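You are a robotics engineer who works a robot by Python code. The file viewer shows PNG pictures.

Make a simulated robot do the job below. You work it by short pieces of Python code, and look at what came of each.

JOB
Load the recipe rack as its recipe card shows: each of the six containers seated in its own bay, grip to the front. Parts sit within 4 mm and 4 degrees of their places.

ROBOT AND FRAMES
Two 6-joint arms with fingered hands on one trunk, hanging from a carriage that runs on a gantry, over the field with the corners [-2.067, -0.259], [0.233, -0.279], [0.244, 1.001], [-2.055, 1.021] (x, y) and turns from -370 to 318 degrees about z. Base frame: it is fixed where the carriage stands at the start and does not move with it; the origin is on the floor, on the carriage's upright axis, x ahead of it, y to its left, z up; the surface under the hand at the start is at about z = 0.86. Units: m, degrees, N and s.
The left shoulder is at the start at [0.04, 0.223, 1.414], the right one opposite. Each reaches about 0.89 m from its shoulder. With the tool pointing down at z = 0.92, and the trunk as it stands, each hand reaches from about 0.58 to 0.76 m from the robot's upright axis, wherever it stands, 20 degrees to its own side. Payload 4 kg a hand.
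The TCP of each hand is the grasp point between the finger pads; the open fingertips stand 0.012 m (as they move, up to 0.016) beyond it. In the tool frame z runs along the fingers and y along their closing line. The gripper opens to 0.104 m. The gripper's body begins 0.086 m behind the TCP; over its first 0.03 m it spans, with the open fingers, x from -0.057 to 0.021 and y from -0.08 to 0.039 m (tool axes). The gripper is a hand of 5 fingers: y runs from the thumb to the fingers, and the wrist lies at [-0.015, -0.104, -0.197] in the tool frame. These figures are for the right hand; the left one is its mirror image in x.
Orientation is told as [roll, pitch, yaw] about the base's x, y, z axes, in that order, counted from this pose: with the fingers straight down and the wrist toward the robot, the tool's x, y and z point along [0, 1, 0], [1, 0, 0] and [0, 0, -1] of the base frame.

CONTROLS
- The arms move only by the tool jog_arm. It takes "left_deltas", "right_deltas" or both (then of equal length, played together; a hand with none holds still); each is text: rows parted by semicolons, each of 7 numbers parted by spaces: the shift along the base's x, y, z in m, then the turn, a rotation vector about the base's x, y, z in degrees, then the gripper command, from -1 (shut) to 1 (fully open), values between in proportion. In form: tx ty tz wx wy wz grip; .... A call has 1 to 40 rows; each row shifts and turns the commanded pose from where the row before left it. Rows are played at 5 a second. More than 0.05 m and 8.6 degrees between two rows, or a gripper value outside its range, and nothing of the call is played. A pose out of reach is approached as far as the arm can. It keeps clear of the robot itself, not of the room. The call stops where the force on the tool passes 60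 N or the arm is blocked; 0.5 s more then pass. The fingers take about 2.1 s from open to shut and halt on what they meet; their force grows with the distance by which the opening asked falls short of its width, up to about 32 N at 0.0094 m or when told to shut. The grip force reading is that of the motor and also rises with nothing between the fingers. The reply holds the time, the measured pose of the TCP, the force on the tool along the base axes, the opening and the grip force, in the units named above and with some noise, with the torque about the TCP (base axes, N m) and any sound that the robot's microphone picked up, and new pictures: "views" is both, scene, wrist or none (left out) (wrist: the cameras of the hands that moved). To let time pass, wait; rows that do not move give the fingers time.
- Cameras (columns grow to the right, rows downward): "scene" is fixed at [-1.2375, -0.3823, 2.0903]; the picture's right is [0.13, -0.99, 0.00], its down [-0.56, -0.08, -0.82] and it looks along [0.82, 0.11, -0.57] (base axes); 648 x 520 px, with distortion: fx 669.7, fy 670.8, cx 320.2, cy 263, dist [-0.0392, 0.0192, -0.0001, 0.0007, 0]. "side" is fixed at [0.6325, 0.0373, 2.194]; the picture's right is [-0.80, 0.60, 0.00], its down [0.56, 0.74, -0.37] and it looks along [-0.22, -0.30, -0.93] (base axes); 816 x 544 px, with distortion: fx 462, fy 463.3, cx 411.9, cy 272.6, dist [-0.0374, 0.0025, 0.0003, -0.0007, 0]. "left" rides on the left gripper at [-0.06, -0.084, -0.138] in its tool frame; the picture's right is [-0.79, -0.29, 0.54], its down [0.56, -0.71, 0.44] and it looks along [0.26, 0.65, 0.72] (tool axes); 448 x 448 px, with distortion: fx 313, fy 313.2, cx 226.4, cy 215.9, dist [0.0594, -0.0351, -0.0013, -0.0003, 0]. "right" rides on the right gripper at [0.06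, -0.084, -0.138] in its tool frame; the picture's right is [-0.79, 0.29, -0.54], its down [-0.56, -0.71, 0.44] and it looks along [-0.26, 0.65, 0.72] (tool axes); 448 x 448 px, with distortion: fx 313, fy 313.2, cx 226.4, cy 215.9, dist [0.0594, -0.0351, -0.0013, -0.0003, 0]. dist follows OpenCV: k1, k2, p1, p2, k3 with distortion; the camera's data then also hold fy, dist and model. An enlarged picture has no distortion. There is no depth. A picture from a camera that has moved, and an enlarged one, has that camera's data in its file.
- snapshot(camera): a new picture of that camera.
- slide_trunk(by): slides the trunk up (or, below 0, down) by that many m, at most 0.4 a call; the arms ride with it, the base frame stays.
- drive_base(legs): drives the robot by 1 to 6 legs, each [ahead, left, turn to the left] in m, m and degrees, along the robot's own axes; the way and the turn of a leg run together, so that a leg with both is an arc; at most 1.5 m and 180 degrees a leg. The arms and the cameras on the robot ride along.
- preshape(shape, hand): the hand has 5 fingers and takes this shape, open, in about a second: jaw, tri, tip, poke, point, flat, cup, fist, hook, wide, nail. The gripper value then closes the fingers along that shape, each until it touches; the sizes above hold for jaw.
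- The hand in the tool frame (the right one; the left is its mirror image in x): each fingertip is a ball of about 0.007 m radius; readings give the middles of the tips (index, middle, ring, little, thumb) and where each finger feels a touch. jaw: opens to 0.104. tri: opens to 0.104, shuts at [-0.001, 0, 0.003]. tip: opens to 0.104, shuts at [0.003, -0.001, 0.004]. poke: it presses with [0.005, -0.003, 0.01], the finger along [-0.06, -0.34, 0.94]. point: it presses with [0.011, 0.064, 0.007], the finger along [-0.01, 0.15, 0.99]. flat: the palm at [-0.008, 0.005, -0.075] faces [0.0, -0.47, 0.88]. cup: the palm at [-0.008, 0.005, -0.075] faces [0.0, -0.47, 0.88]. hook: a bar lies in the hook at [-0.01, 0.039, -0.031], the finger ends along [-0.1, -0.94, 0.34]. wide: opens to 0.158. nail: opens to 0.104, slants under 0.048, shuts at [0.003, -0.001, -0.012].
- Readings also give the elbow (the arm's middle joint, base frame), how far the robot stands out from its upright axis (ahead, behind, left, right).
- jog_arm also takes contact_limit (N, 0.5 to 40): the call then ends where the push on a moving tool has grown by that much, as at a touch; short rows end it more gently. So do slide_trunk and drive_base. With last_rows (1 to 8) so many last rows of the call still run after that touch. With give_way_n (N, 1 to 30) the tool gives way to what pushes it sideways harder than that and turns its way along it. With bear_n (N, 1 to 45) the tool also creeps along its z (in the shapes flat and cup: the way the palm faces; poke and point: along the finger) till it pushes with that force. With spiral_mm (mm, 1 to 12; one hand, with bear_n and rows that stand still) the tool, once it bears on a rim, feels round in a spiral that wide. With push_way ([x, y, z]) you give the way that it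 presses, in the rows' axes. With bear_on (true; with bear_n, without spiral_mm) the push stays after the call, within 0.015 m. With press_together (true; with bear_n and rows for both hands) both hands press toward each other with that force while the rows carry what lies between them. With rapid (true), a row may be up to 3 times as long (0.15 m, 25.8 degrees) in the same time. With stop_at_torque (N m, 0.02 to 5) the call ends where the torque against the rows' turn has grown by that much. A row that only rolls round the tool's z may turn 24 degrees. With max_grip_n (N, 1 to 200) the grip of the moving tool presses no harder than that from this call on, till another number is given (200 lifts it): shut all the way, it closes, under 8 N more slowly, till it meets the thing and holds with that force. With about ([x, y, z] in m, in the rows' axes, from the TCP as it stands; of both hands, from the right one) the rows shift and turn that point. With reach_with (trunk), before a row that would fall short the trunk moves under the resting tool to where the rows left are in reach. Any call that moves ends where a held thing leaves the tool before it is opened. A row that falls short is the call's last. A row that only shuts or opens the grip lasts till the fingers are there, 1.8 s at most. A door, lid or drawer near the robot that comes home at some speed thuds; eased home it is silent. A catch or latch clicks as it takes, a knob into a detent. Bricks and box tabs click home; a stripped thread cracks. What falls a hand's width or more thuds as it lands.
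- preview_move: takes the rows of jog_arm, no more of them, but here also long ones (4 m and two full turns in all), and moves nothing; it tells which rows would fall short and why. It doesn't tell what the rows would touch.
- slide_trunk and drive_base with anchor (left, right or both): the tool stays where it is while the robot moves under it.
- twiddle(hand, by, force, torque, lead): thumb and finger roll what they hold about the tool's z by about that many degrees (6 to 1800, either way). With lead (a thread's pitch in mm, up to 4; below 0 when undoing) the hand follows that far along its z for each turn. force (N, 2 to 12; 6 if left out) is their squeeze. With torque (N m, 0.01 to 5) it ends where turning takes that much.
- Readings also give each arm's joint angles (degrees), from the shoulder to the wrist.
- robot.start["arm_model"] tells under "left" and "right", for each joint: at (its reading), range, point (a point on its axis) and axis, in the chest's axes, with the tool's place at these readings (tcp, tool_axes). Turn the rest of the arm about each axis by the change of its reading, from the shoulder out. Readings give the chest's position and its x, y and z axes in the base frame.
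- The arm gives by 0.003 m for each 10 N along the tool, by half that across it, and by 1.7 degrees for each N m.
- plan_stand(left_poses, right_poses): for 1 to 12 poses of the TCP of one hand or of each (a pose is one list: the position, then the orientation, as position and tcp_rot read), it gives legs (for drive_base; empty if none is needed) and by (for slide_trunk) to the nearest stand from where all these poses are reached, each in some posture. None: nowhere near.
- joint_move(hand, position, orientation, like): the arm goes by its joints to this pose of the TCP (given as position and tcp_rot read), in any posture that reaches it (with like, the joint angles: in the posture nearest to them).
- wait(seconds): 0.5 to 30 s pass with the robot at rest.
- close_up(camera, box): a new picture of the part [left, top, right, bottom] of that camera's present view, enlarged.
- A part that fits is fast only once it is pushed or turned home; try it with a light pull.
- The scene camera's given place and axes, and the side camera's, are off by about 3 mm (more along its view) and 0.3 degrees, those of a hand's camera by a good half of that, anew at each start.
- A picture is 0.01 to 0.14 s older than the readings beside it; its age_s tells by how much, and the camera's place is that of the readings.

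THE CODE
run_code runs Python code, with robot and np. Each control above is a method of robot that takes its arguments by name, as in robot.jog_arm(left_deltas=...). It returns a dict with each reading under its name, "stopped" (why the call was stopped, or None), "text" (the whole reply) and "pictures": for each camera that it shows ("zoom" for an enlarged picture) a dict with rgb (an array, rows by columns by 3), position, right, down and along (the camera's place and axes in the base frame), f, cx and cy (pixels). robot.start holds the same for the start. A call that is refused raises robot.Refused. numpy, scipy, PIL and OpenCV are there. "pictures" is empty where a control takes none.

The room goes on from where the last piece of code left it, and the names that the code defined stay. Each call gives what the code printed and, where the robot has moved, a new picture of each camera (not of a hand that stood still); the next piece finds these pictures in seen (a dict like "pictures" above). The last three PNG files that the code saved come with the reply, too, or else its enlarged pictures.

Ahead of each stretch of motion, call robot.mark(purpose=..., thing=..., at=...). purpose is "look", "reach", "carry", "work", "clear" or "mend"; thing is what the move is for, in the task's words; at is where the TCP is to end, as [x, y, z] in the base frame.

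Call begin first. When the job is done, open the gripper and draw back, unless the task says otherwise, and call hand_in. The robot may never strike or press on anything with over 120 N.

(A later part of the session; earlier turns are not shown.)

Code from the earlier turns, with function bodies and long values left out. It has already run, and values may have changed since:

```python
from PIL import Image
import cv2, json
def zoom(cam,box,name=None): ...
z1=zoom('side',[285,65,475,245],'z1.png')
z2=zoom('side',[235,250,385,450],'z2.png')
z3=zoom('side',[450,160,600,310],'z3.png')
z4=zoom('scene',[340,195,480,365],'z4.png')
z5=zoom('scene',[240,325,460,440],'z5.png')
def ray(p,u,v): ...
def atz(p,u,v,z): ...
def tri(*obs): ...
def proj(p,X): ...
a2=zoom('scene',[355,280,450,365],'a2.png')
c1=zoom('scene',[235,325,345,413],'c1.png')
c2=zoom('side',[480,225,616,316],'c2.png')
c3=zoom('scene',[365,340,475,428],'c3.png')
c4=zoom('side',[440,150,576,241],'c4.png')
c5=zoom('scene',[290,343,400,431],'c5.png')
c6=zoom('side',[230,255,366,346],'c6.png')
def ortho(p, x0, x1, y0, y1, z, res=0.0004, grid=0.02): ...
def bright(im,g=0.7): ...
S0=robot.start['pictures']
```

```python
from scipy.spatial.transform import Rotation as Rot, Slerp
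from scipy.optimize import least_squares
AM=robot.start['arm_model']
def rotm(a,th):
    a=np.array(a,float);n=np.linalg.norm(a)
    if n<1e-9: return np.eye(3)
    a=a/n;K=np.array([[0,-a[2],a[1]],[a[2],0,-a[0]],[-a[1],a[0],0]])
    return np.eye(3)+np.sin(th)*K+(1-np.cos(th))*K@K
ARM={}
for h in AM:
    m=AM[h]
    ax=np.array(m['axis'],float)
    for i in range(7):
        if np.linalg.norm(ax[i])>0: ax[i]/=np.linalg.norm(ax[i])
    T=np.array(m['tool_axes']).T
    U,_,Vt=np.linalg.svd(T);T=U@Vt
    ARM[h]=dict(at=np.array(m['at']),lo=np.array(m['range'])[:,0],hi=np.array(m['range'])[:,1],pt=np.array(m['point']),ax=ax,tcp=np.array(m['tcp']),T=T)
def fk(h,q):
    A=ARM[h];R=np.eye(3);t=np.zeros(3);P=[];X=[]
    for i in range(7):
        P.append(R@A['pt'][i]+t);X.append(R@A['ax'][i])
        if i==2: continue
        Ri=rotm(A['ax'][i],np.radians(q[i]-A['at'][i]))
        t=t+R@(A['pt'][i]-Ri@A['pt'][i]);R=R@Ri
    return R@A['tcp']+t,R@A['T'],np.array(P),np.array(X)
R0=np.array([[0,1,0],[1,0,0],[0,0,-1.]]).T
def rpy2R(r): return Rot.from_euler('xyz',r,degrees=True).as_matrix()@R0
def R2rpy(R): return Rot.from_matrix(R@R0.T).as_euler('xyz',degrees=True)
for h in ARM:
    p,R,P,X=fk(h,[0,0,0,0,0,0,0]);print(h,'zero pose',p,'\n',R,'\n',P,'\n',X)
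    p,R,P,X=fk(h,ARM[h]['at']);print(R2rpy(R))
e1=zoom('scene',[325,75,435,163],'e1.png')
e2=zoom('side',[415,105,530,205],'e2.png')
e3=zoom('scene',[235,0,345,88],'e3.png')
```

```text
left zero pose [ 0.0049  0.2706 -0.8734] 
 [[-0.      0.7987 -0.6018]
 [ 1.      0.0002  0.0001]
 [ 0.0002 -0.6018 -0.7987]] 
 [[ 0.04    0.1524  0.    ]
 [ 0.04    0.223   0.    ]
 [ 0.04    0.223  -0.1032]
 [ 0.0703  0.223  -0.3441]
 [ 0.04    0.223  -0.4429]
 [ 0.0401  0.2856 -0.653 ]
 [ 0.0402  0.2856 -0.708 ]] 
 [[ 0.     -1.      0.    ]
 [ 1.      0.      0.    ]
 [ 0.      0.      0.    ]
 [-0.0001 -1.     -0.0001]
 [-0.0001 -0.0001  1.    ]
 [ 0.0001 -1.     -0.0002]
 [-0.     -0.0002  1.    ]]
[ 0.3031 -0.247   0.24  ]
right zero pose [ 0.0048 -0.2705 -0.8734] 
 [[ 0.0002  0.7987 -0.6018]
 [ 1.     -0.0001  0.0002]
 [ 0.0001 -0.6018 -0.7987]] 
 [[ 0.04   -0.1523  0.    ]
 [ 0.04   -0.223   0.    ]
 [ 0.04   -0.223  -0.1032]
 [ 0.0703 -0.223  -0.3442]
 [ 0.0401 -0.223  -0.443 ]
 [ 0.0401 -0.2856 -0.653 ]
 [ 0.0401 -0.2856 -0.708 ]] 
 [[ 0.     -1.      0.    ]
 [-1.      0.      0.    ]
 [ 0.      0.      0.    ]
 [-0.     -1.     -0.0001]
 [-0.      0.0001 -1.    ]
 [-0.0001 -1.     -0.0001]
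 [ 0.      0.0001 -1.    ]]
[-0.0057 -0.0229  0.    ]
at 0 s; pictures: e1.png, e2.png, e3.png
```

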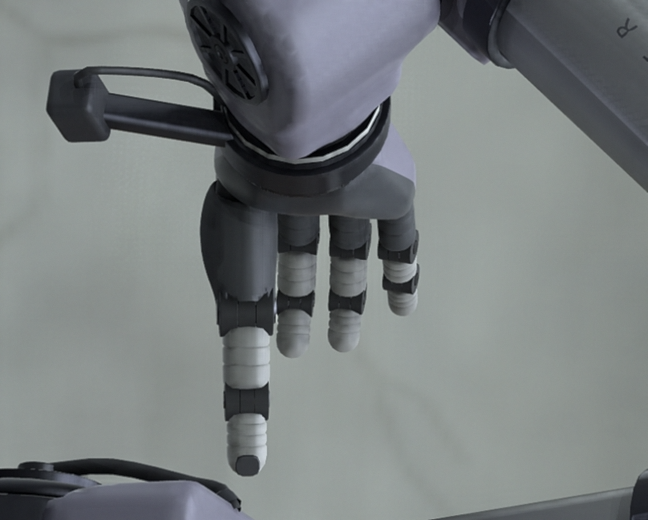

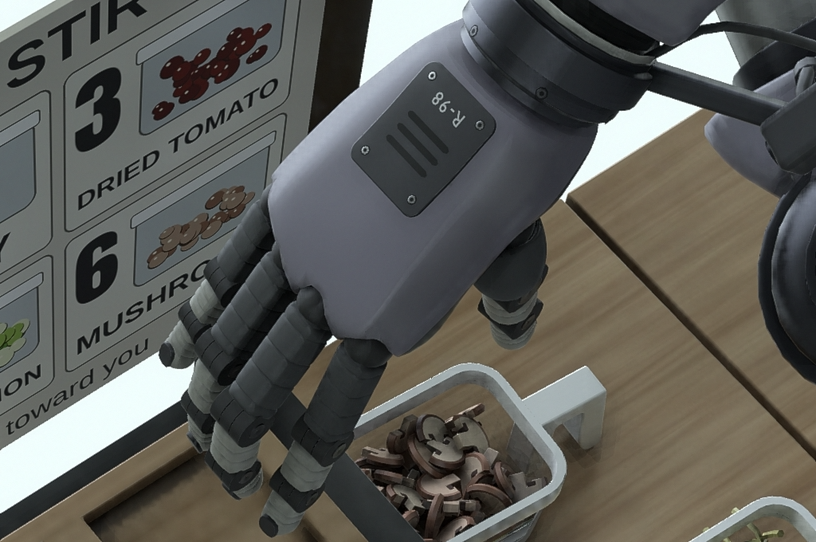

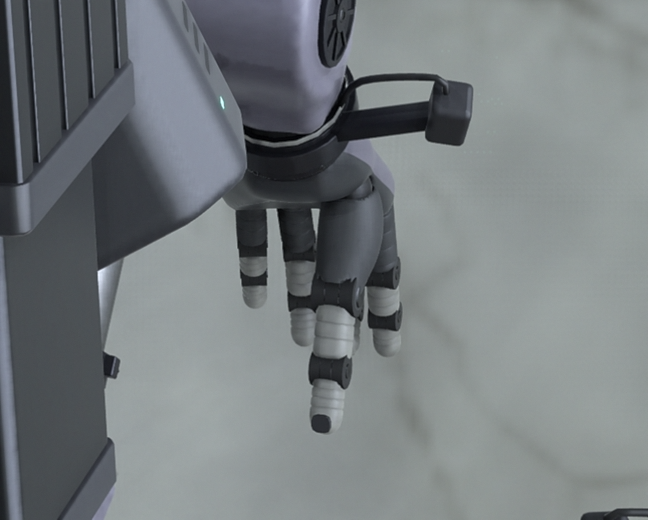

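```python
from PIL import ImageDraw
def Rz(d): return rotm([0,0,1],np.radians(d))
# --- robot spheres
def seg(a,b,r0,r1=None,n=None):
    a=np.array(a,float);b=np.array(b,float);r1=r0 if r1 is None else r1
    n=n or max(2,int(np.ceil(np.linalg.norm(b-a)/(0.7*min(r0,r1))))+1)
    return [np.r_[a+(b-a)*t,r0+(r1-r0)*t] for t in np.linspace(0,1,n)]
def hand_spheres(h,op=0.104):
    w=op/2+0.007;f=(0.104-op)/0.104
    S=[]
    for x0,x1,xk,zt,yk,zk in [(0.011,0.006,0.011,0.003,0.03,-0.085),(-0.01,-0.01,-0.01,0.004,0.032,-0.085),(-0.031,-0.026,-0.03,0.0,0.03,-0.087),(-0.055,-0.045,-0.05,-0.015,0.025,-0.09)]:
        tip=[x0+(x1-x0)*f,w,zt];pip=[xk,0.064-0.022*f,zk+0.04]
        S+=seg(tip,pip,0.0075,0.0105)+seg(pip,[xk,yk,zk],0.0105,0.011)
    S+=seg([0,-w,0.002],[0,-0.05+0.015*f,-0.06],0.008,0.012)+seg([0,-0.05+0.015*f,-0.06],[0.003,-0.04,-0.11],0.014,0.018)
    for x in (0.004,-0.018,-0.04):
        S+=seg([x,0.022,-0.097],[x*0.7-0.005,-0.04,-0.122],0.018,0.022)
    S+=seg([-0.015,-0.05,-0.127],[-0.015,-0.065,-0.146],0.04,0.044)
    S+=seg([0.06,-0.084,-0.138],[0.06,-0.088,-0.146],0.02)+seg([0.06,-0.088,-0.146],[0.02,-0.06,-0.14],0.011)
    S=np.array(S)
    if h=='left': S[:,0]*=-1
    return S
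_HS={}
def arm_spheres(h,q,op=0.104):
    p,R,P,X=fk(h,q)
    key=(h,round(op,3))
    if key not in _HS: _HS[key]=hand_spheres(h,op)
    H=_HS[key].copy();H[:,:3]=H[:,:3]@R.T+p
    a5=X[4]*np.sign(X[4]@(P[5]-P[4]));W5=P[4]+a5*0.21
    a6=(P[5]-W5)/np.linalg.norm(P[5]-W5)
    a7=(P[6]-P[5])/np.linalg.norm(P[6]-P[5])
    up=seg(P[1],P[2],0.075,0.065,3)+seg(P[2],P[3],0.06,0.06,6)+[np.r_[P[3],0.082]]
    fo=seg(P[3],P[4],0.07,0.058,3)+seg(P[4],W5-a5*0.04,0.048,0.045,6)
    wr=seg(W5-a6*0.012,P[5]+a6*0.012,0.056,0.056,4)+seg(P[5]-a7*0.008,P[5]+a7*0.03,0.056,0.052,2)
    return dict(up=np.array(up),fo=np.array(fo),wr=np.array(wr),hand=H),p,R
def toW(S,base):  # base=(x,y,heading,chest z)
    S=S.copy();S[:,:3]=S[:,:3]@Rz(base[2]).T+np.array([base[0],base[1],base[3]]);return S
def draw_sph(d,p,S,col):
    for s in S:
        dep=(s[:3]-p['position'])@p['along']
        if dep<0.03: continue
        u,v=proj(p,s[:3])[0];r=s[3]*p['f']/dep
        d.ellipse([u-r,v-r,u+r,v+r],outline=col)
def draw_poly(d,p,P,col,closed=True):
    P=np.array(P,float)
    if closed:P=np.vstack([P,P[:1]])
    Q=np.vstack([np.linspace(P[i],P[i+1],6) for i in range(len(P)-1)])
    ok=(Q-p['position'])@p['along']>0.02
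    uv=proj(p,Q)
    for i in range(len(Q)-1):
        if ok[i] and ok[i+1]: d.line([tuple(uv[i]),tuple(uv[i+1])],fill=col)
def draw_box(d,p,c,hs,R,col):
    V=np.array([[i,j,k] for i in(-1,1) for j in(-1,1) for k in(-1,1)])*hs@R.T+c
    for a,b in [(0,1),(0,2),(0,4),(1,3),(1,5),(2,3),(2,6),(3,7),(4,5),(4,6),(5,7),(6,7)]: draw_poly(d,p,[V[a],V[b]],col,False)
def box(x0,x1,y0,y1,z0,z1): return (np.array([x0+x1,y0+y1,z0+z1])/2,np.array([x1-x0,y1-y0,z1-z0])/2,np.eye(3))
ENV=dict(table=box(-1.2,0.875,-0.62,-0.04,0.80,0.858),wall=box(0.87,1.2,-1.5,2,0,3),window=box(-2,1,-1.0,-0.66,0,3),
 low=box(0.11,0.53,-0.515,-0.310,0.858,0.908),upp=box(0.11,0.53,-0.515,-0.310,1.072,1.102),
 p1=box(0.113,0.139,-0.345,-0.319,0.86,1.08),p2=box(0.50,0.526,-0.349,-0.323,0.86,1.08),
 p3=box(0.11,0.136,-0.515,-0.489,0.86,1.39),p4=box(0.497,0.523,-0.52,-0.494,0.86,1.39),card=box(0.12,0.515,-0.51,-0.488,1.17,1.38))
TRUNK=[box(-0.112,0.12,-0.155,0.155,-0.2,0.09),box(-0.08,0.16,-0.09,0.09,0.09,0.5)]
b0=(0.0003,-0.0007,-0.0,1.4127)
for nm in ('scene','side'):
    p=S0[nm];k=1.6
    p2=dict(p);p2['f']=p['f']*k;p2['fy']=p['fy']*k;p2['cx']=(p['cx']+.5)*k-.5;p2['cy']=(p['cy']+.5)*k-.5
    im=Image.fromarray(p['rgb']).resize((int(p['rgb'].shape[1]*k),int(p['rgb'].shape[0]*k)),Image.BICUBIC);d=ImageDraw.Draw(im)
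    for h in ARM:
        D,_,_=arm_spheres(h,ARM[h]['at'])
        for kk,S in D.items(): draw_sph(d,p2,toW(S,b0),(255,255,0) if kk!='hand' else (0,255,0))
    for kk,(c,hs,R) in ENV.items():
        if kk not in('wall','window'): draw_box(d,p2,c,hs,R,(255,0,0))
    for c,hs,R in TRUNK: draw_box(d,p2,c+np.array([0,0,1.4127]),hs,R,(0,255,255))
    im.save('ov_%s.png'%nm)
```

```text
at 0 s; pictures: ov_scene.png, ov_side.png
```

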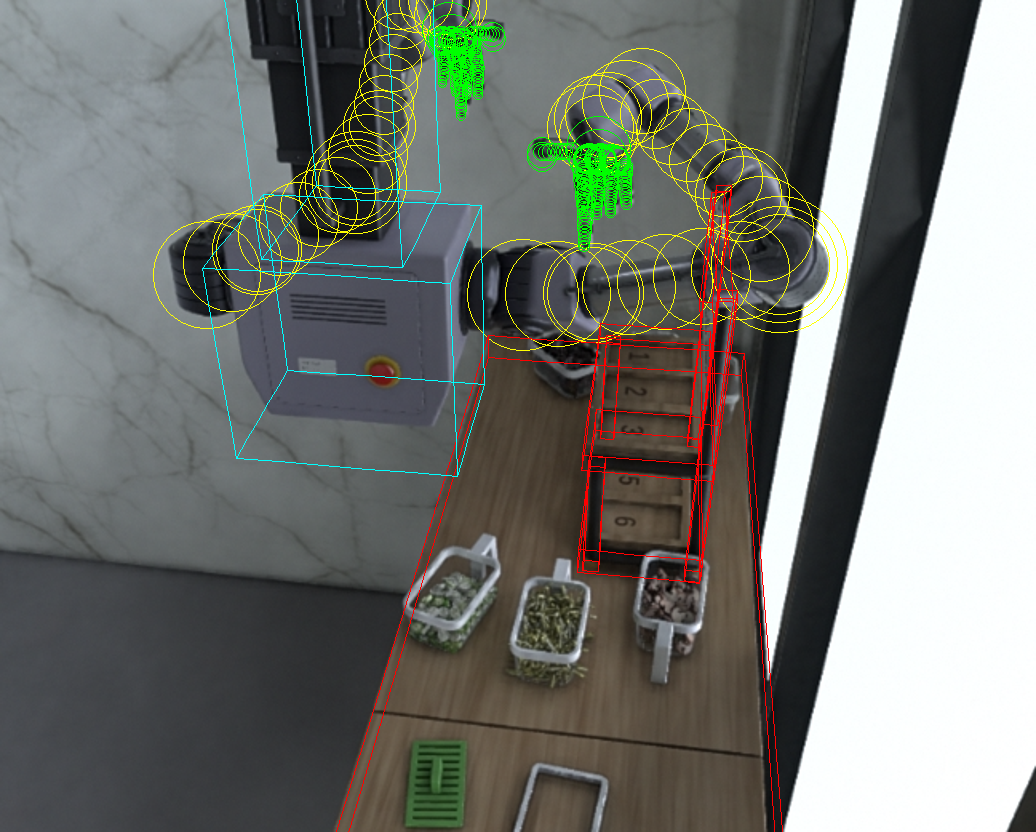

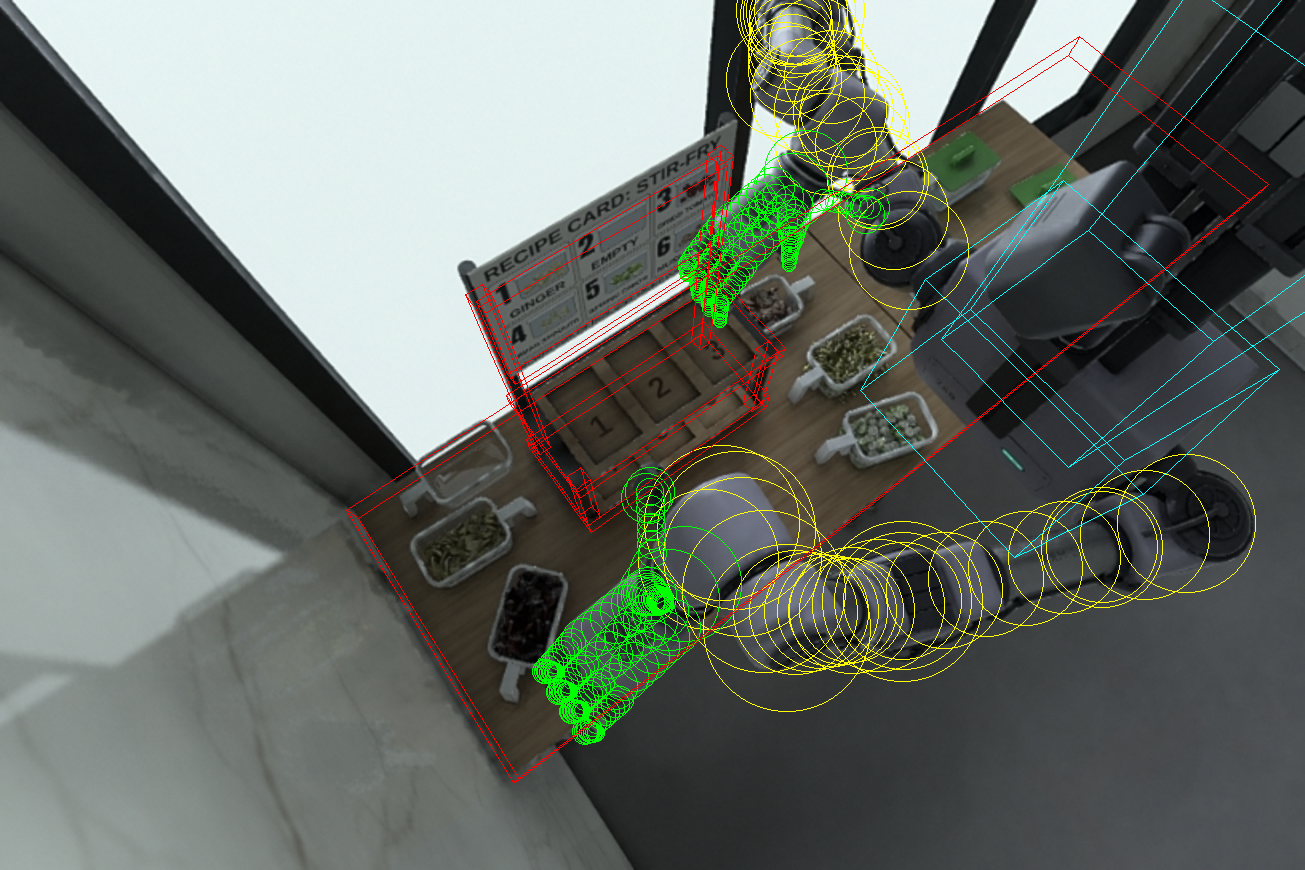

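```python
def aty(p,u,v,y):
    o,d=ray(p,u,v); return o+d*(y-o[1])/d[1]
print('card',aty(z1,149,322,-0.495),aty(z1,652,33,-0.488),aty(z1,229,513,-0.495),aty(z1,143,307,-0.507),aty(z1,631,25,-0.5))
def rrect(L,W,r,z,n=6):
    P=[]
    for sx,sy,a0 in[(1,1,0),(-1,1,90),(-1,-1,180),(1,-1,270)]:
        for a in np.radians(np.linspace(a0,a0+90,n)): P.append([sx*(L/2-r)+r*np.cos(a),sy*(W/2-r)+r*np.sin(a),z])
    return np.array(P)
# container frame: origin = centre of the rim's top plane, +x toward the grip
CH=0.076
HP=np.array([[0.081,0],[0.128,0],[0.139,-0.064],[0.125,-0.0665],[0.116,-0.014],[0.089,-0.014],[0.087,-0.045],[0.077,-0.045]])
def cont_wire():
    W=[(rrect(0.162,0.102,0.023,0),True),(rrect(0.150,0.090,0.017,0),True),(rrect(0.162,0.102,0.023,-0.011),True),(rrect(0.142,0.082,0.016,-CH),True)]
    for s in(-1,1): W.append((np.c_[HP[:,0],np.full(len(HP),s*0.0105),HP[:,1]],False))
    for i in (0,1,2,3): W.append((np.array([[HP[i,0],-0.0105,HP[i,1]],[HP[i,0],0.0105,HP[i,1]]]),False))
    return W
def draw_cont(d,p,c,R,col=(255,0,0)):
    for P,cl in cont_wire(): draw_poly(d,p,P@R.T+c,col,cl)
def upscale(p,k,g=0.75,crop=None):
    q=dict(p);im=p['rgb'];cx,cy=p['cx'],p['cy']
    if crop is not None: im=im[crop[1]:crop[3],crop[0]:crop[2]];cx-=crop[0];cy-=crop[1]
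    q['f']=p['f']*k;q['fy']=p.get('fy',p['f'])*k;q['cx']=(cx+.5)*k-.5;q['cy']=(cy+.5)*k-.5
    I=Image.fromarray(bright(im,g)).resize((int(im.shape[1]*k),int(im.shape[0]*k)),Image.BICUBIC);q['rgb']=np.array(I)
    return q,I
CONT=dict(onion=[-0.0245,-0.1205,-18.3],sprouts=[-0.0715,-0.281,-3],mush=[0.011,-0.461,175],empty=[0.6445,-0.538,0],ginger=[0.726,-0.4155,177.3],tomato=[0.7025,-0.2365,40])
ZR=0.934
def show(p,name,k=1.5,crop=None,conts=None,extra=None):
    q,I=upscale(p,k,crop=crop);d=ImageDraw.Draw(I)
    for n,(x,y,a) in (CONT if conts is None else conts).items(): draw_cont(d,q,np.array([x,y,ZR]),Rz(a))
    if extra: extra(d,q)
    I.save(name)
show(c2,'s1.png');show(c6,'s2.png');show(c1,'s3.png')
```

```text
card [ 0.5137 -0.495   1.4562] [ 0.1111 -0.488   1.4569] [ 0.5136 -0.495   1.1844] [ 0.5109 -0.507   1.4561] [ 0.1205 -0.5     1.4601]
at 0 s; pictures: s1.png, s2.png, s3.png
```

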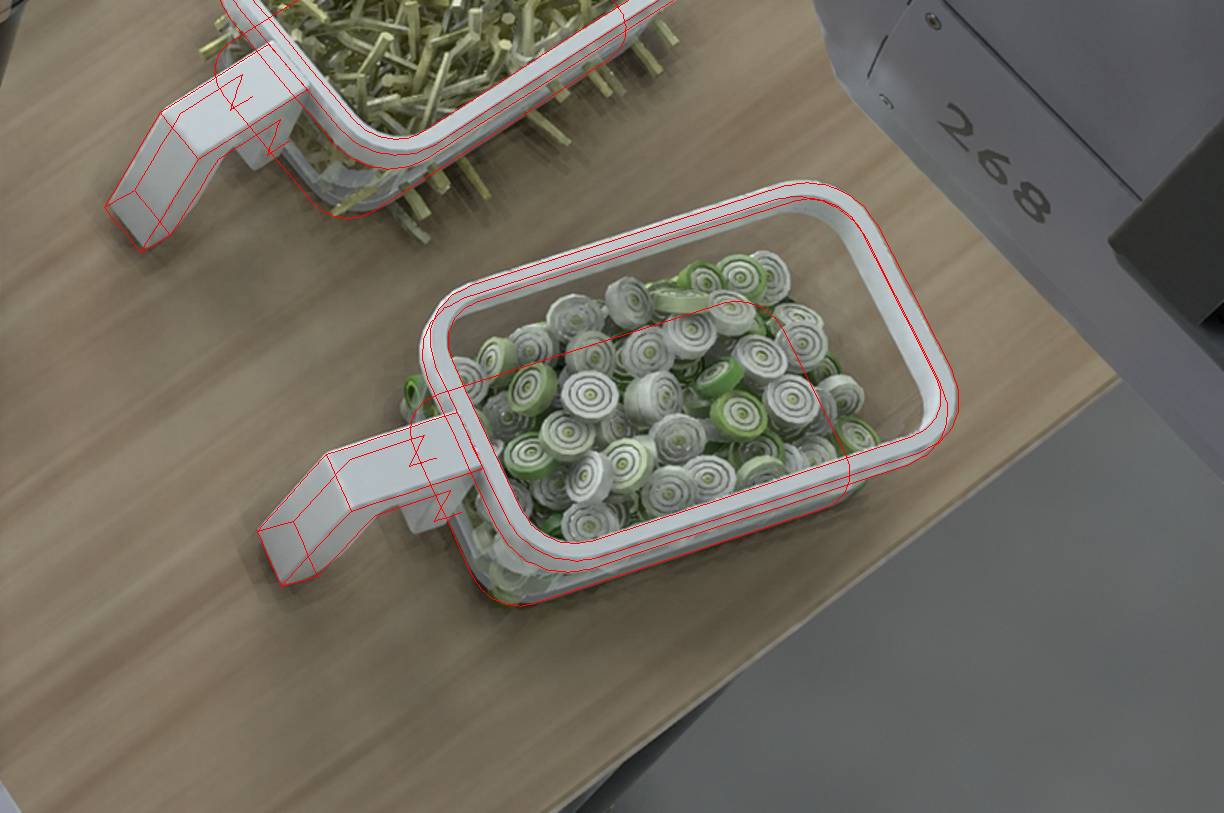

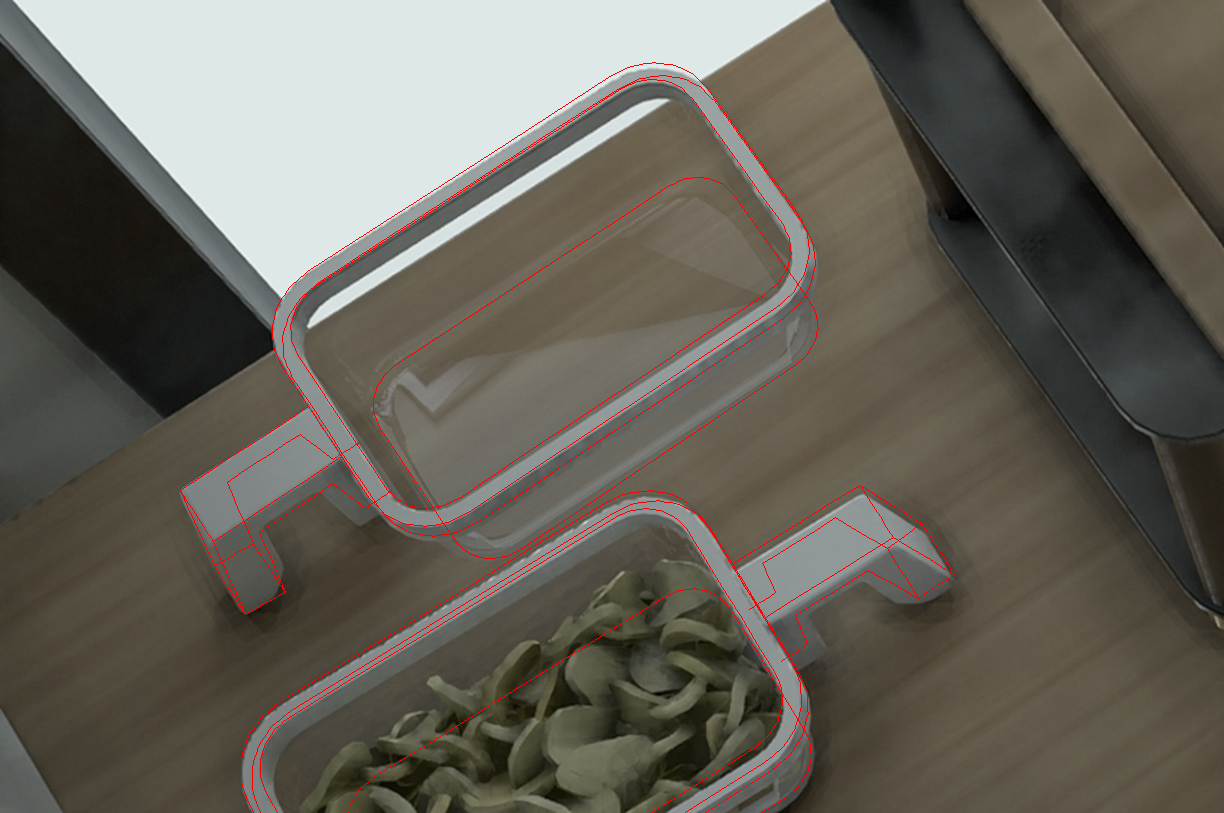

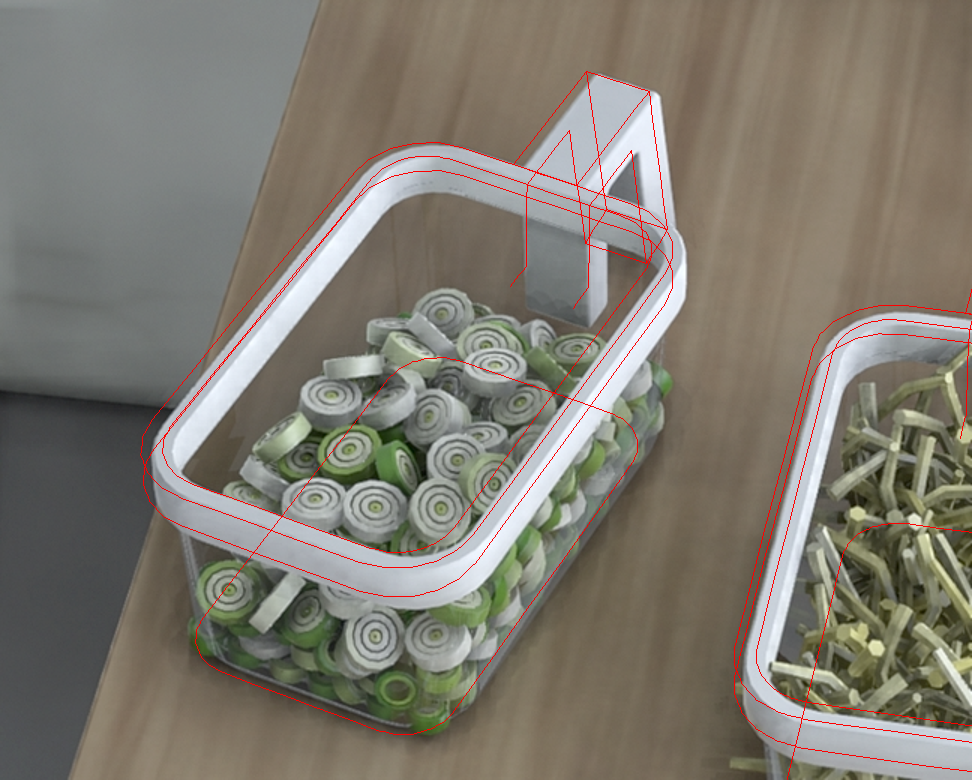

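```python
import time
ENV['card']=box(0.108,0.516,-0.515,-0.486,1.18,1.46)
ENV['p3']=box(0.11,0.136,-0.515,-0.489,0.86,1.465);ENV['p4']=box(0.497,0.523,-0.52,-0.494,0.86,1.465)
ENV['low']=box(0.138,0.503,-0.50,-0.311,0.858,0.908);ENV['lowp']=box(0.112,0.528,-0.515,-0.318,0.858,0.888)
ENV['upp']=box(0.138,0.503,-0.50,-0.311,1.072,1.102);ENV['uppp']=box(0.112,0.528,-0.515,-0.318,1.072,1.082)
ENV['lidbox']=box(-0.56,-0.26,-0.40,-0.08,0.858,0.98)
TRUNK=[box(-0.112,0.115,-0.15,0.15,-0.17,0.10),box(-0.08,0.18,-0.10,0.10,0.10,0.6)]
IDX=[0,1,3,4,5,6]
def ik(h,p,R,q0,it=40,lim=True):
    A=ARM[h];q=np.array(q0,float)
    for k in range(it):
        pp,RR,P,X=fk(h,q)
        e=np.r_[p-pp,0.3*Rot.from_matrix(R@RR.T).as_rotvec()]
        n=np.linalg.norm(e)
        if n<2e-5: return q,n
        J=np.vstack([np.cross(X[IDX],pp-P[IDX]).T,0.3*X[IDX].T])
        dq=J.T@np.linalg.solve(J@J.T+(1e-5+0.05*n*n)*np.eye(6),e)
        m=np.abs(dq).max()
        if m>0.5:dq*=0.5/m
        q[IDX]+=np.degrees(dq)
        if lim:q=np.clip(q,A['lo'],A['hi'])
    return q,n
rng=np.random.default_rng(0)
def ik_all(h,p,R,n=24):
    A=ARM[h];out=[]
    for i in range(n):
        q0=A['lo']+(A['hi']-A['lo'])*rng.uniform(0.1,0.9,7)
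        q,e=ik(h,p,R,q0,35,lim=False)
        if e<1e-4:
            q=(q+180)%360-180
            if np.all(q>=A['lo']-1e-6) and np.all(q<=A['hi']+1e-6) and not any(np.abs(q-o).max()<2 for o in out): out.append(q)
    return out
def toC(p,R,base):
    B=Rz(base[2]);return B.T@(p-np.array([base[0],base[1],base[3]])),B.T@R
def jmargin(h,q): A=ARM[h];return float(np.minimum(q-A['lo'],A['hi']-q)[IDX].min())
def sdbox(S,b):
    c,hs,R=b;d=np.abs((S[:,:3]-c)@R)-hs
    return np.linalg.norm(np.maximum(d,0),axis=1)+np.minimum(d.max(1),0)-S[:,3]
def cont_boxes(x,y,a,zr=ZR):
    R=Rz(a);c=np.array([x,y,zr])
    return [(c+np.array([0,0,-CH/2]),np.array([0.081,0.051,CH/2]),R),(c+R@np.array([0.11,0,-0.033]),np.array([0.03,0.0105,0.033]),R)]
def grasp_pose(h,c,a,flip,th,g):
    # c: centre of rim plane, a: heading of the grip, g: TCP in the container frame (x,z)
    Rc=Rz(a) if np.isscalar(a) else a
    t=np.radians(th);z=np.array([-np.sin(t),0,-np.cos(t)]);idx=np.array([-np.cos(t),0,np.sin(t)])*(-1 if flip else 1)
    x=idx if h=='right' else -idx
    R=np.array([x,np.cross(z,x),z]).T
    return np.array(c)+Rc@np.array([g[0],0,g[1]]),Rc@R
BAYX=[0.4355,0.3195,0.2035];BAYY=[-0.4055,-0.4043,-0.403]
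BAY={i+1:np.array([BAYX[i%3],BAYY[i%3],(1.101 if i<3 else 0.908)-0.014+CH]) for i in range(6)}
GOAL=dict(ginger=1,empty=2,tomato=3,sprouts=4,onion=5,mush=6)
def hand_clear(h,p,R,op,obst):
    H=hand_spheres(h,op)
    a7=np.array([0,0.602,0.798]);w=np.array([-0.015 if h=='right' else 0.015,-0.104,-0.197])
    H=np.vstack([H,np.r_[w,0.058],np.r_[w+0.03*a7,0.052]])
    H[:,:3]=H[:,:3]@R.T+p
    r={k:sdbox(H,b).min() for k,b in obst.items()};k=min(r,key=r.get);return round(float(r[k]),4),k
for n,(x,y,a) in CONT.items():
    obst=dict(ENV)
    for m,v in CONT.items():
        if m!=n:
            for i,b in enumerate(cont_boxes(*v)):obst[m+str(i)]=b
    for h,flip in [('right',0),('right',1)]+[('left',0),('left',1)]:
        s=''
        for th in (0,10,20,25,30,35,45):
            g=(0.113,-0.008) if flip else (0.107,-0.007)
            p,R=grasp_pose(h,[x,y,ZR],a,flip,th,g);c1_=hand_clear(h,p,R,0.045,obst)
            p,R=grasp_pose(h,BAY[GOAL[n]],89.5,flip,th,g);c2_=hand_clear(h,p,R,0.045,ENV)
            s+=' |%d: %.0f%s %.0f'%(th,c1_[0]*1000,c1_[1][:4],c2_[0]*1000)
        print(n,h,flip,s)
```

```text
onion right 0  |0: 33uppp -21 |10: 7uppp -13 |20: -21upp -8 |25: -30upp 0 |30: -35upp 12 |35: -39upp 24 |45: -38upp 41
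onion right 1  |0: 49spro -36 |10: 53spro -18 |20: 55tabl -2 |25: 54tabl 3 |30: 54tabl 11 |35: 53tabl 18 |45: 53tabl 31
onion left 0  |0: 53spro -21 |10: 56tabl -13 |20: 52tabl -8 |25: 50tabl 2 |30: 47tabl 13 |35: 45tabl 25 |45: 37tabl 41
onion left 1  |0: 39upp -37 |10: 24uppp -18 |20: -2upp -2 |25: -16upp 4 |30: -28upp 11 |35: -33upp 19 |45: -42upp 31
sprouts right 0  |0: 17uppp -16 |10: -13uppp -3 |20: -44uppp 1 |25: -56uppp 6 |30: -61upp 15 |35: -66upp 26 |45: -43p1 33
sprouts right 1  |0: 51onio -37 |10: 35p1 -20 |20: 19p1 -3 |25: 11p1 2 |30: 4p1 6 |35: -2p1 11 |45: -12p1 20
sprouts left 0  |0: 18p1 -21 |10: 4p1 -13 |20: -8p1 -8 |25: -12p1 1 |30: -14p1 12 |35: -16p1 24 |45: -18p1 29
sprouts left 1  |0: -5uppp -37 |10: -7uppp -20 |20: -20uppp -3 |25: -35uppp 3 |30: -50uppp 10 |35: -56upp 18 |45: -62uppp 30
mush right 0  |0: 58tabl -21 |10: 56tabl -13 |20: 52tabl -8 |25: 50tabl 2 |30: 47tabl 13 |35: 45tabl 25 |45: 19lidb 30
mush right 1  |0: 46wind -35 |10: 49wind -17 |20: 52wind -2 |25: 53wind 4 |30: 54tabl 12 |35: 53tabl 19 |45: 53tabl 32
mush left 0  |0: 48wind -13 |10: 51wind -1 |20: 52tabl 2 |25: 50tabl 9 |30: 47tabl 19 |35: 45tabl 30 |45: 37tabl 34
mush left 1  |0: 56tabl -36 |10: 56tabl -17 |20: 55tabl -1 |25: 50lidb 4 |30: 38lidb 7 |35: 25lidb 12 |45: 2lidb 21
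empty right 0  |0: -40wind 44 |10: -40wind 45 |20: -40wind 44 |25: -40wind 43 |30: -51wall 42 |35: -65wall 42 |45: -89wall 40
empty right 1  |0: 29ging 42 |10: 8wall 44 |20: -14wall 46 |25: -24wall 46 |30: -32wall 45 |35: -46wall 44 |45: -74wall 43
empty left 0  |0: 29ging 44 |10: 12wall 45 |20: -21wall 44 |25: -36wall 43 |30: -51wall 42 |35: -65wall 42 |45: -89wall 40
empty left 1  |0: -40wind 42 |10: -40wind 44 |20: -40wind 46 |25: -40wind 46 |30: -40wind 45 |35: -46wall 45 |45: -74wall 43
ginger right 0  |0: 29empt 44 |10: -0uppp 45 |20: -30uppp 44 |25: -44uppp 43 |30: -49uppp 42 |35: -48p2 41 |45: -52p2 40
ginger right 1  |0: 1uppp 42 |10: -18p4 44 |20: -26p4 46 |25: -42p4 45 |30: -58p4 45 |35: -69p4 44 |45: -62uppp 43
ginger left 0  |0: 18p4 44 |10: -16p4 45 |20: -48p4 44 |25: -64p4 43 |30: -64p4 42 |35: -60uppp 41 |45: -42uppp 39
ginger left 1  |0: 9uppp 42 |10: -12p2 44 |20: -18p2 46 |25: -21uppp 46 |30: -36uppp 45 |35: -50uppp 44 |45: -48p2 43
tomato right 0  |0: -51wall 44 |10: -77wall 45 |20: -102wall 45 |25: -114wall 44 |30: -125wall 43 |35: -135wall 42 |45: -154wall 41
tomato right 1  |0: 29wall 43 |10: 23wall 44 |20: 18wall 46 |25: 15wall 46 |30: 9wall 46 |35: 4wall 45 |45: -9wall 44
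tomato left 0  |0: 4wall 44 |10: -2wall 45 |20: -7wall 45 |25: -9wall 44 |30: -10wall 43 |35: -14wall 42 |45: -21wall 40
tomato left 1  |0: -42wall 43 |10: -60wall 44 |20: -85wall 46 |25: -97wall 47 |30: -109wall 46 |35: -121wall 45 |45: -142wall 44
at 0 s; pictures: none, as the robot has not moved
```

```python
import os
print(os.cpu_count())
def bfk(h,Q):
    A=ARM[h];N=len(Q);R=np.tile(np.eye(3),(N,1,1));t=np.zeros((N,3));P=np.zeros((N,7,3));X=np.zeros((N,7,3))
    for i in range(7):
        P[:,i]=R@A['pt'][i]+t;X[:,i]=R@A['ax'][i]
        if i==2: continue
        a=A['ax'][i];K=np.array([[0,-a[2],a[1]],[a[2],0,-a[0]],[-a[1],a[0],0]]);th=np.radians(Q[:,i]-A['at'][i])[:,None,None]
        Ri=np.eye(3)+np.sin(th)*K+(1-np.cos(th))*(K@K)
        t=t+np.einsum('nij,nj->ni',R,A['pt'][i]-Ri@A['pt'][i]);R=R@Ri
    return R@A['tcp']+t,R@A['T'],P,X
def bik(h,p,R,Q0,it=30):
    Q=np.array(Q0,float)
    for k in range(it+1):
        pp,RR,P,X=bfk(h,Q)
        e=np.c_[p-pp,0.3*Rot.from_matrix(R@RR.transpose(0,2,1)).as_rotvec()]
        n=np.linalg.norm(e,axis=1)
        if k==it or n.max()<2e-5: break
        J=np.concatenate([np.cross(X[:,IDX],pp[:,None]-P[:,IDX]),0.3*X[:,IDX]],2).transpose(0,2,1)
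        dq=(J.transpose(0,2,1)@np.linalg.solve(J@J.transpose(0,2,1)+(1e-5+0.05*n*n)[:,None,None]*np.eye(6),e[:,:,None]))[:,:,0]
        m=np.abs(dq).max(1,keepdims=True);dq*=np.minimum(1,0.5/np.maximum(m,1e-9))
        Q[:,IDX]+=np.degrees(dq)
    return Q,n
def bmargin(h,Q): A=ARM[h];return np.minimum(Q-A['lo'],A['hi']-Q)[:,IDX].min(1)
def btoC(p,R,B):
    c,s=np.cos(np.radians(B[:,2])),np.sin(np.radians(B[:,2]));M=np.zeros((len(B),3,3));M[:,0,0]=c;M[:,0,1]=s;M[:,1,0]=-s;M[:,1,1]=c;M[:,2,2]=1
    return np.einsum('nij,nj->ni',M,p-B[:,[0,1,3]]),M@R,M
def barm(h,Q):
    p,R,P,X=bfk(h,Q)
    a5=X[:,4]*np.sign(np.einsum('ni,ni->n',X[:,4],P[:,5]-P[:,4]))[:,None];W5=P[:,4]+a5*0.21
    a6=P[:,5]-W5;a6/=np.linalg.norm(a6,axis=1,keepdims=True);a7=(P[:,6]-P[:,5])/0.055
    L=[];r=[]
    for t in(0.3,0.5,0.75):L.append(P[:,1]+(P[:,3]-P[:,1])*t);r.append(0.058)
    L+=[P[:,3],P[:,4],P[:,4]+a5*0.07,P[:,4]+a5*0.14,W5-a6*0.012,P[:,5]+a6*0.012,P[:,5]+a7*0.03];r+=[0.075,0.056,0.046,0.046,0.056,0.056,0.052]
    return np.concatenate([np.stack(L,1),np.tile(np.array(r)[None,:,None],(len(Q),1,1))],2)
def carry_path(n,h,flip,th,g,nrot=8):
    x,y,a=CONT[n];b=BAY[GOAL[n]];K=[]
    if GOAL[n]>3:
        K=[([x,y,ZR],a),([x,y,ZR+0.09],a)]
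        mid=[([x+(b[0]-x)*t,y+(-0.21-y)*min(1,1.5*t),ZR+0.09],a+(89.5-a)*t) for t in np.linspace(0,1,nrot+1)[1:]]
        K+=mid+[([b[0],-0.3,b[2]+0.025],89.5),(b,89.5)]
    else:
        K=[([x,y,ZR],a),([x,y,ZR+0.14],a),([x,y,b[2]+0.05],a)]
        K+=[([x+(b[0]-x)*t,y+(-0.3-y)*min(1,1.5*t),b[2]+0.06],a+(89.5-a)*t) for t in np.linspace(0,1,nrot+1)[1:]]+[(b,89.5)]
    return [grasp_pose(h,c,aa,flip,th,g) for c,aa in K]
def search(n,h,flip,th,bases,ns=10):
    g=(0.115,-0.008) if flip else (0.105,-0.007)
    path=carry_path(n,h,flip,th,g);A=ARM[h]
    B=np.repeat(bases,ns,0);bi=np.repeat(np.arange(len(bases)),ns)
    Q=A['lo']+(A['hi']-A['lo'])*rng.uniform(0.12,0.88,(len(B),7))
    pc,Rc,M=btoC(*path[0],B);Q,e=bik(h,pc,Rc,Q,25);Q=(Q+180)%360-180
    ok=(e<1e-3)&(bmargin(h,Q)>0);Q,B,bi=Q[ok],B[ok],bi[ok]
    _,u=np.unique(np.c_[bi,np.round(Q/6)],axis=0,return_index=True);Q,B,bi=Q[u],B[u],bi[u]
    Qs=Q.copy();mg=np.full(len(Q),99.);cl=np.full(len(Q),1.);tr=np.zeros(len(Q));sc=np.full(len(Q),1.)
    for p,R in path:
        if len(Q)==0:break
        pc,Rc,M=btoC(p,R,B);Q2,e=bik(h,pc,Rc,Q,8)
        st=np.abs(Q2-Q).max(1);tr+=st;Q=Q2
        mg=np.minimum(mg,np.where((e<1e-3)&(st<45),bmargin(h,Q),-99))
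        S=barm(h,Q);Sf=S[:,2:].reshape(-1,4)
        for bb in TRUNK: sc=np.minimum(sc,sdbox(Sf,bb).reshape(len(Q),-1).min(1))
        Sw=S.copy();Sw[:,:,:3]=S[:,:,:3]@M+B[:,None,[0,1,3]];Sf=Sw[:,:-2].reshape(-1,4)
        for bb in ENV.values(): cl=np.minimum(cl,sdbox(Sf,bb).reshape(len(Q),-1).min(1))
        ok=mg>0;Q,B,bi,Qs,mg,cl,tr,sc=[v[ok] for v in(Q,B,bi,Qs,mg,cl,tr,sc)]
    return dict(bi=bi,Qs=Qs,Qe=Q,mg=mg,cl=cl,tr=tr,sc=sc)
bases=np.array([[x,y,a,z] for x in(-0.2,-0.05,0.1,0.22) for y in(0.0,0.1,0.2,0.3) for a in(-135,-112,-90,-68,-45,-22,0) for z in(1.3,1.41,1.55)])
t0=time.time();RES={}
for key in [('onion','right',1,28),('onion','left',0,30),('sprouts','right',1,27),('mush','right',0,30),('mush','left',1,28),('mush','right',1,28),('mush','left',0,30)]:
    RES[key]=r=search(*key,bases);ok=(r['mg']>8)&(r['cl']>0.02)&(r['sc']>0.02)
    print(key,len(set(r['bi'][ok])),round(time.time()-t0,1))
```

```text
2
('onion', 'right', 1, 28) 1 0.7
('onion', 'left', 0, 30) 14 1.5
('sprouts', 'right', 1, 27) 2 2.3
('mush', 'right', 0, 30) 0 3.0
('mush', 'left', 1, 28) 0 3.8
('mush', 'right', 1, 28) 0 4.6
('mush', 'left', 0, 30) 0 5.2
at 0 s; pictures: none, as the robot has not moved
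```

```python
for key,r in RES.items():
    print(key,len(r['bi']))
    o=np.argsort(-r['mg'])[:8]
    for i in o: print('  ',bases[r['bi'][i]],'mg %.0f cl %.3f sc %.3f tr %.0f'%(r['mg'][i],r['cl'][i],r['sc'][i],r['tr'][i]),np.round(r['Qs'][i][IDX]),np.round(r['Qe'][i][IDX]))
```

```text
('onion', 'right', 1, 28) 6
   [  0.22   0.3  -22.     1.55] mg 18 cl 0.114 sc 0.016 tr 168 [-39.  16.  95. -24. -84.  92.] [-32.  33.  93.   3. -18.  -5.]
   [0.1  0.3  0.   1.55] mg 10 cl 0.046 sc 0.047 tr 167 [-43.  18.  97.  -9. -93. 109.] [-44.  44.  82. -47. -17.  73.]
   [  0.1    0.3  -22.     1.55] mg 10 cl 0.116 sc 0.013 tr 162 [-22.   7.  88. -32. -91.  84.] [-12.  22.  88.   9. -32. -24.]
   [ -0.05   0.3  -22.     1.55] mg 6 cl 0.116 sc 0.020 tr 153 [  1.  -1.  69. -40. -94.  83.] [ 13.  10.  65.   2. -34. -31.]
   [0.1  0.2  0.   1.55] mg 5 cl 0.076 sc -0.034 tr 164 [-42.   1. 100. -26. -95. 106.] [-44.  28.  97. -38. -28.  47.]
   [  0.22   0.3  -45.     1.55] mg 3 cl 0.107 sc -0.003 tr 180 [-18.   3.  85. -43. -77.  69.] [ -3.  12.  88.  26. -42. -61.]
('onion', 'left', 0, 30) 28
   [ -0.2    0.2  -90.     1.55] mg 27 cl 0.082 sc 0.107 tr 222 [-11.  22.  88.  68. -54. -29.] [  6.  17.  60. -31. -44. 120.]
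   [ -0.2    0.3  -90.     1.41] mg 25 cl 0.062 sc 0.105 tr 201 [ -0.  26. 101.  61. -68.  -7.] [ 21.  17.  68. -22. -62. 103.]
   [ -0.2    0.1  -68.     1.55] mg 24 cl 0.061 sc 0.054 tr 192 [ -6.   7.  88.  54. -73. -41.] [  9.   1.  62. -40. -38. 103.]
   [  -0.05    0.3  -112.      1.55] mg 22 cl 0.101 sc 0.106 tr 204 [-16.  19.  92.  53. -39.  -5.] [ -0.  20.  66. -30. -60. 137.]
   [ -0.2    0.2  -68.     1.55] mg 22 cl 0.083 sc 0.050 tr 206 [ 10.   1.  70.  48. -72. -42.] [ 30.  -1.  29. -57. -31. 121.]
   [ -0.05   0.3  -90.     1.55] mg 22 cl 0.094 sc 0.049 tr 202 [  4.  -1.  77.  42. -57. -24.] [ 23.   1.  41. -53. -48. 131.]
   [ -0.05   0.2  -90.     1.55] mg 21 cl 0.086 sc 0.039 tr 191 [-13.  -1.  94.  42. -57. -24.] [  3.   0.  69. -48. -53. 124.]
   [ -0.2    0.   -68.     1.55] mg 21 cl 0.058 sc 0.075 tr 220 [-21.  15.  99.  62. -68. -42.] [ -6.   6.  80. -33. -39. 100.]
('sprouts', 'right', 1, 27) 6
   [-0.05  0.3   0.    1.55] mg 19 cl 0.110 sc 0.067 tr 156 [-29.  31.  82.  -5. -82.  94.] [  9.  26.  58.   2. -29.  -5.]
   [-0.05  0.2   0.    1.55] mg 11 cl 0.107 sc 0.027 tr 139 [-30.  18.  91. -18. -90.  94.] [  4.  17.  70. -13. -37.   4.]
   [  0.1    0.3  -22.     1.55] mg 8 cl 0.112 sc 0.019 tr 163 [-25.  25.  83. -20. -74.  78.] [  7.  13.  72.   6. -35. -31.]
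   [  0.22   0.3  -22.     1.55] mg 5 cl 0.113 sc 0.009 tr 191 [-42.  33.  84. -15. -63.  90.] [-12.  23.  88.  11. -32. -24.]
   [-0.2   0.1   0.    1.55] mg 4 cl 0.094 sc 0.002 tr 111 [ -6.   2.  77. -34. -98.  87.] [ 35.   4.  24. -43. -26.  24.]
   [0.1  0.2  0.   1.55] mg 0 cl 0.098 sc -0.012 tr 169 [-52.  20.  96. -18. -77. 105.] [-24.  23.  92. -18. -35.  19.]
('mush', 'right', 0, 30) 0
('mush', 'left', 1, 28) 0
('mush', 'right', 1, 28) 0
('mush', 'left', 0, 30) 0
at 0 s; pictures: none, as the robot has not moved
```

```python
def densify(path,ds=0.04,da=7):
    out=[path[0]]
    for (p0,R0_),(p1,R1) in zip(path[:-1],path[1:]):
        rv=Rot.from_matrix(R1@R0_.T).as_rotvec();n=int(np.ceil(max(np.linalg.norm(p1-p0)/ds,np.degrees(np.linalg.norm(rv))/da,1e-6)))
        for t in np.arange(1,n+1)/n: out.append((p0+(p1-p0)*t,Rot.from_rotvec(rv*t).as_matrix()@R0_))
    return out
_cp=carry_path
def carry_path(*a,**k): return densify(_cp(*a,**k))
bases=np.array([[x,y,a,z] for x in(-0.5,-0.35,-0.2,-0.05,0.1,0.22) for y in(-0.1,0.0,0.1,0.2,0.3,0.4,0.5) for a in(-157,-135,-112,-90,-68,-45,-22,0,22) for z in(1.3,1.41,1.52,1.61)])
t0=time.time();RES={}
def rep(key,k=6):
    r=RES[key];ok=(r['mg']>8)&(r['cl']>0.02)&(r['sc']>0.02)
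    print(key,len(set(r['bi'][ok])),round(time.time()-t0,1))
    sc=np.where(ok,r['mg'],r['mg']-100)
    for i in np.argsort(-sc)[:k]: print('  ',bases[r['bi'][i]],'mg %.0f cl %.3f sc %.3f tr %.0f'%(r['mg'][i],r['cl'][i],r['sc'][i],r['tr'][i]),np.round(r['Qs'][i][IDX]),np.round(r['Qe'][i][IDX]))
for key in [('onion','right',1,28),('onion','left',0,30),('sprouts','right',1,27),('mush','right',0,30),('mush','left',1,28),('mush','right',1,28),('mush','left',0,30)]:
    RES[key]=search(*key,bases);rep(key)
```

```text
('onion', 'right', 1, 28) 16 3.7
   [  0.22   0.4  -22.     1.61] mg 29 cl 0.109 sc 0.094 tr 190 [-24.  22.  68. -17. -70.  91.] [-13.  36.  68.  54. -15. -57.]
   [  0.22   0.5  -45.     1.52] mg 27 cl 0.090 sc 0.084 tr 192 [  7.  18.  61. -28. -73.  61.] [ 35.  23.  38.  53. -41. -91.]
   [  0.22   0.3  -22.     1.61] mg 23 cl 0.116 sc 0.027 tr 172 [-32.  12.  79. -27. -75.  95.] [-24.  27.  80.  11. -13. -20.]
   [  0.1    0.4  -22.     1.61] mg 22 cl 0.109 sc 0.072 tr 175 [ -8.  16.  61. -24. -77.  87.] [  6.  26.  56.  40. -21. -56.]
   [  0.22   0.4  -45.     1.61] mg 21 cl 0.092 sc 0.048 tr 199 [ -1.  10.  54. -39. -65.  74.] [ 19.  16.  49.  50. -32. -88.]
   [  0.22   0.4  -45.     1.52] mg 19 cl 0.104 sc 0.043 tr 169 [ -8.  13.  80. -33. -80.  63.] [ 11.  20.  76.  37. -45. -67.]
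('onion', 'left', 0, 30) 47 8.4
   [ -0.2    0.3  -90.     1.52] mg 37 cl 0.081 sc 0.096 tr 209 [  5.  19.  78.  63. -61. -26.] [ 26.  14.  39. -36. -41. 119.]
   [ -0.35   0.1  -68.     1.52] mg 35 cl 0.047 sc 0.094 tr 210 [  6.  24.  74.  71. -77. -46.] [ 24.  14.  45. -20. -31.  91.]
   [  -0.05    0.4  -112.      1.52] mg 35 cl 0.096 sc 0.115 tr 207 [ -1.  22.  82.  55. -45.  -5.] [ 19.  20.  46. -31. -55. 133.]
   [ -0.2    0.2  -90.     1.61] mg 34 cl 0.101 sc 0.098 tr 245 [ -5.  19.  70.  72. -52. -43.] [ 13.  15.  37. -47. -31. 137.]
   [ -0.2    0.   -68.     1.61] mg 28 cl 0.077 sc 0.075 tr 236 [-15.  12.  83.  63. -65. -53.] [ -2.   6.  61. -46. -27. 116.]
   [ -0.35   0.   -68.     1.61] mg 27 cl 0.083 sc 0.108 tr 270 [  2.  26.  57.  79. -71. -67.] [ 17.  18.  29. -45. -10. 121.]
('sprouts', 'right', 1, 27) 16 12.4
   [  0.22   0.4  -22.     1.61] mg 28 cl 0.105 sc 0.081 tr 190 [-18.  32.  45. -17. -42.  82.] [  6.  27.  56.  42. -22. -57.]
   [-0.05  0.3   0.    1.61] mg 26 cl 0.110 sc 0.067 tr 157 [-20.  25.  64. -12. -72.  93.] [ 19.  22.  31.  -4. -12.  -5.]
   [  0.1    0.4  -22.     1.52] mg 25 cl 0.110 sc 0.063 tr 170 [-18.  36.  75.  -8. -70.  73.] [ 18.  22.  61.  23. -36. -42.]
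   [  0.22   0.5  -45.     1.41] mg 23 cl 0.099 sc 0.048 tr 164 [ 14.  34.  63. -11. -66.  37.] [ 43.  15.  48.  31. -51. -70.]
   [  0.22   0.5  -45.     1.3 ] mg 18 cl 0.099 sc 0.049 tr 145 [ 12.  43.  82.  -1. -82.  34.] [ 43.  16.  66.  28. -68. -61.]
   [  0.22   0.5  -22.     1.52] mg 18 cl 0.102 sc 0.156 tr 201 [-17.  45.  50.   3. -46.  68.] [ 15.  38.  53.  56. -32. -65.]
('mush', 'right', 0, 30) 0 16.7
   [ -0.05   0.2  -22.     1.61] mg 4 cl 0.035 sc 0.007 tr 188 [-28.  41.  63. 135.  10. -25.] [ 28.   5.  37. 146.  92.  -7.]
   [  0.1    0.2  -22.     1.61] mg 2 cl 0.040 sc -0.013 tr 238 [-26.  32.  28.  23.  29.  82.] [ -2.  14.  76. 156. 100. -13.]
('mush', 'left', 1, 28) 0 20.9
('mush', 'right', 1, 28) 1 24.9
   [-0.5   0.2   0.    1.41] mg 17 cl 0.032 sc 0.035 tr 268 [  22.   55.   36.   96.  -85. -144.] [ 50.  12.  26. -18. -37.  -4.]
   [-0.5   0.1   0.    1.41] mg 5 cl 0.018 sc 0.004 tr 283 [  -9.   62.   78.  110.  -61. -124.] [ 43.   3.  40. -27. -46.   2.]
('mush', 'left', 0, 30) 0 28.2
at 0 s; pictures: none, as the robot has not moved
```

```python
t0=time.time()
for key in [('empty','right',1,0),('empty','left',0,0),('tomato','right',1,0),('tomato','left',0,-10),('ginger','right',0,0),('ginger','left',1,-5),('ginger','left',0,-5),('ginger','right',1,-8)]:
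    RES[key]=search(*key,bases);rep(key)
```

```text
('empty', 'right', 1, 0) 0 3.5
('empty', 'left', 0, 0) 0 6.7
('tomato', 'right', 1, 0) 0 9.9
('tomato', 'left', 0, -10) 0 13.1
('ginger', 'right', 0, 0) 0 16.2
('ginger', 'left', 1, -5) 0 19.5
   [  0.22   0.1  -90.     1.61] mg 2 cl 0.031 sc 0.087 tr 167 [ 18.  15.  46.  40. -32. -30.] [   7.   11.  109.   53. -112.  -68.]
   [  0.22   0.2  -90.     1.52] mg 1 cl 0.093 sc 0.115 tr 153 [  35.   22.   19. -119.   32.  125.] [  30.   19.   76. -124.  110.   99.]
('ginger', 'left', 0, -5) 0 22.4
('ginger', 'right', 1, -8) 0 25.5
at 0 s; pictures: none, as the robot has not moved
```

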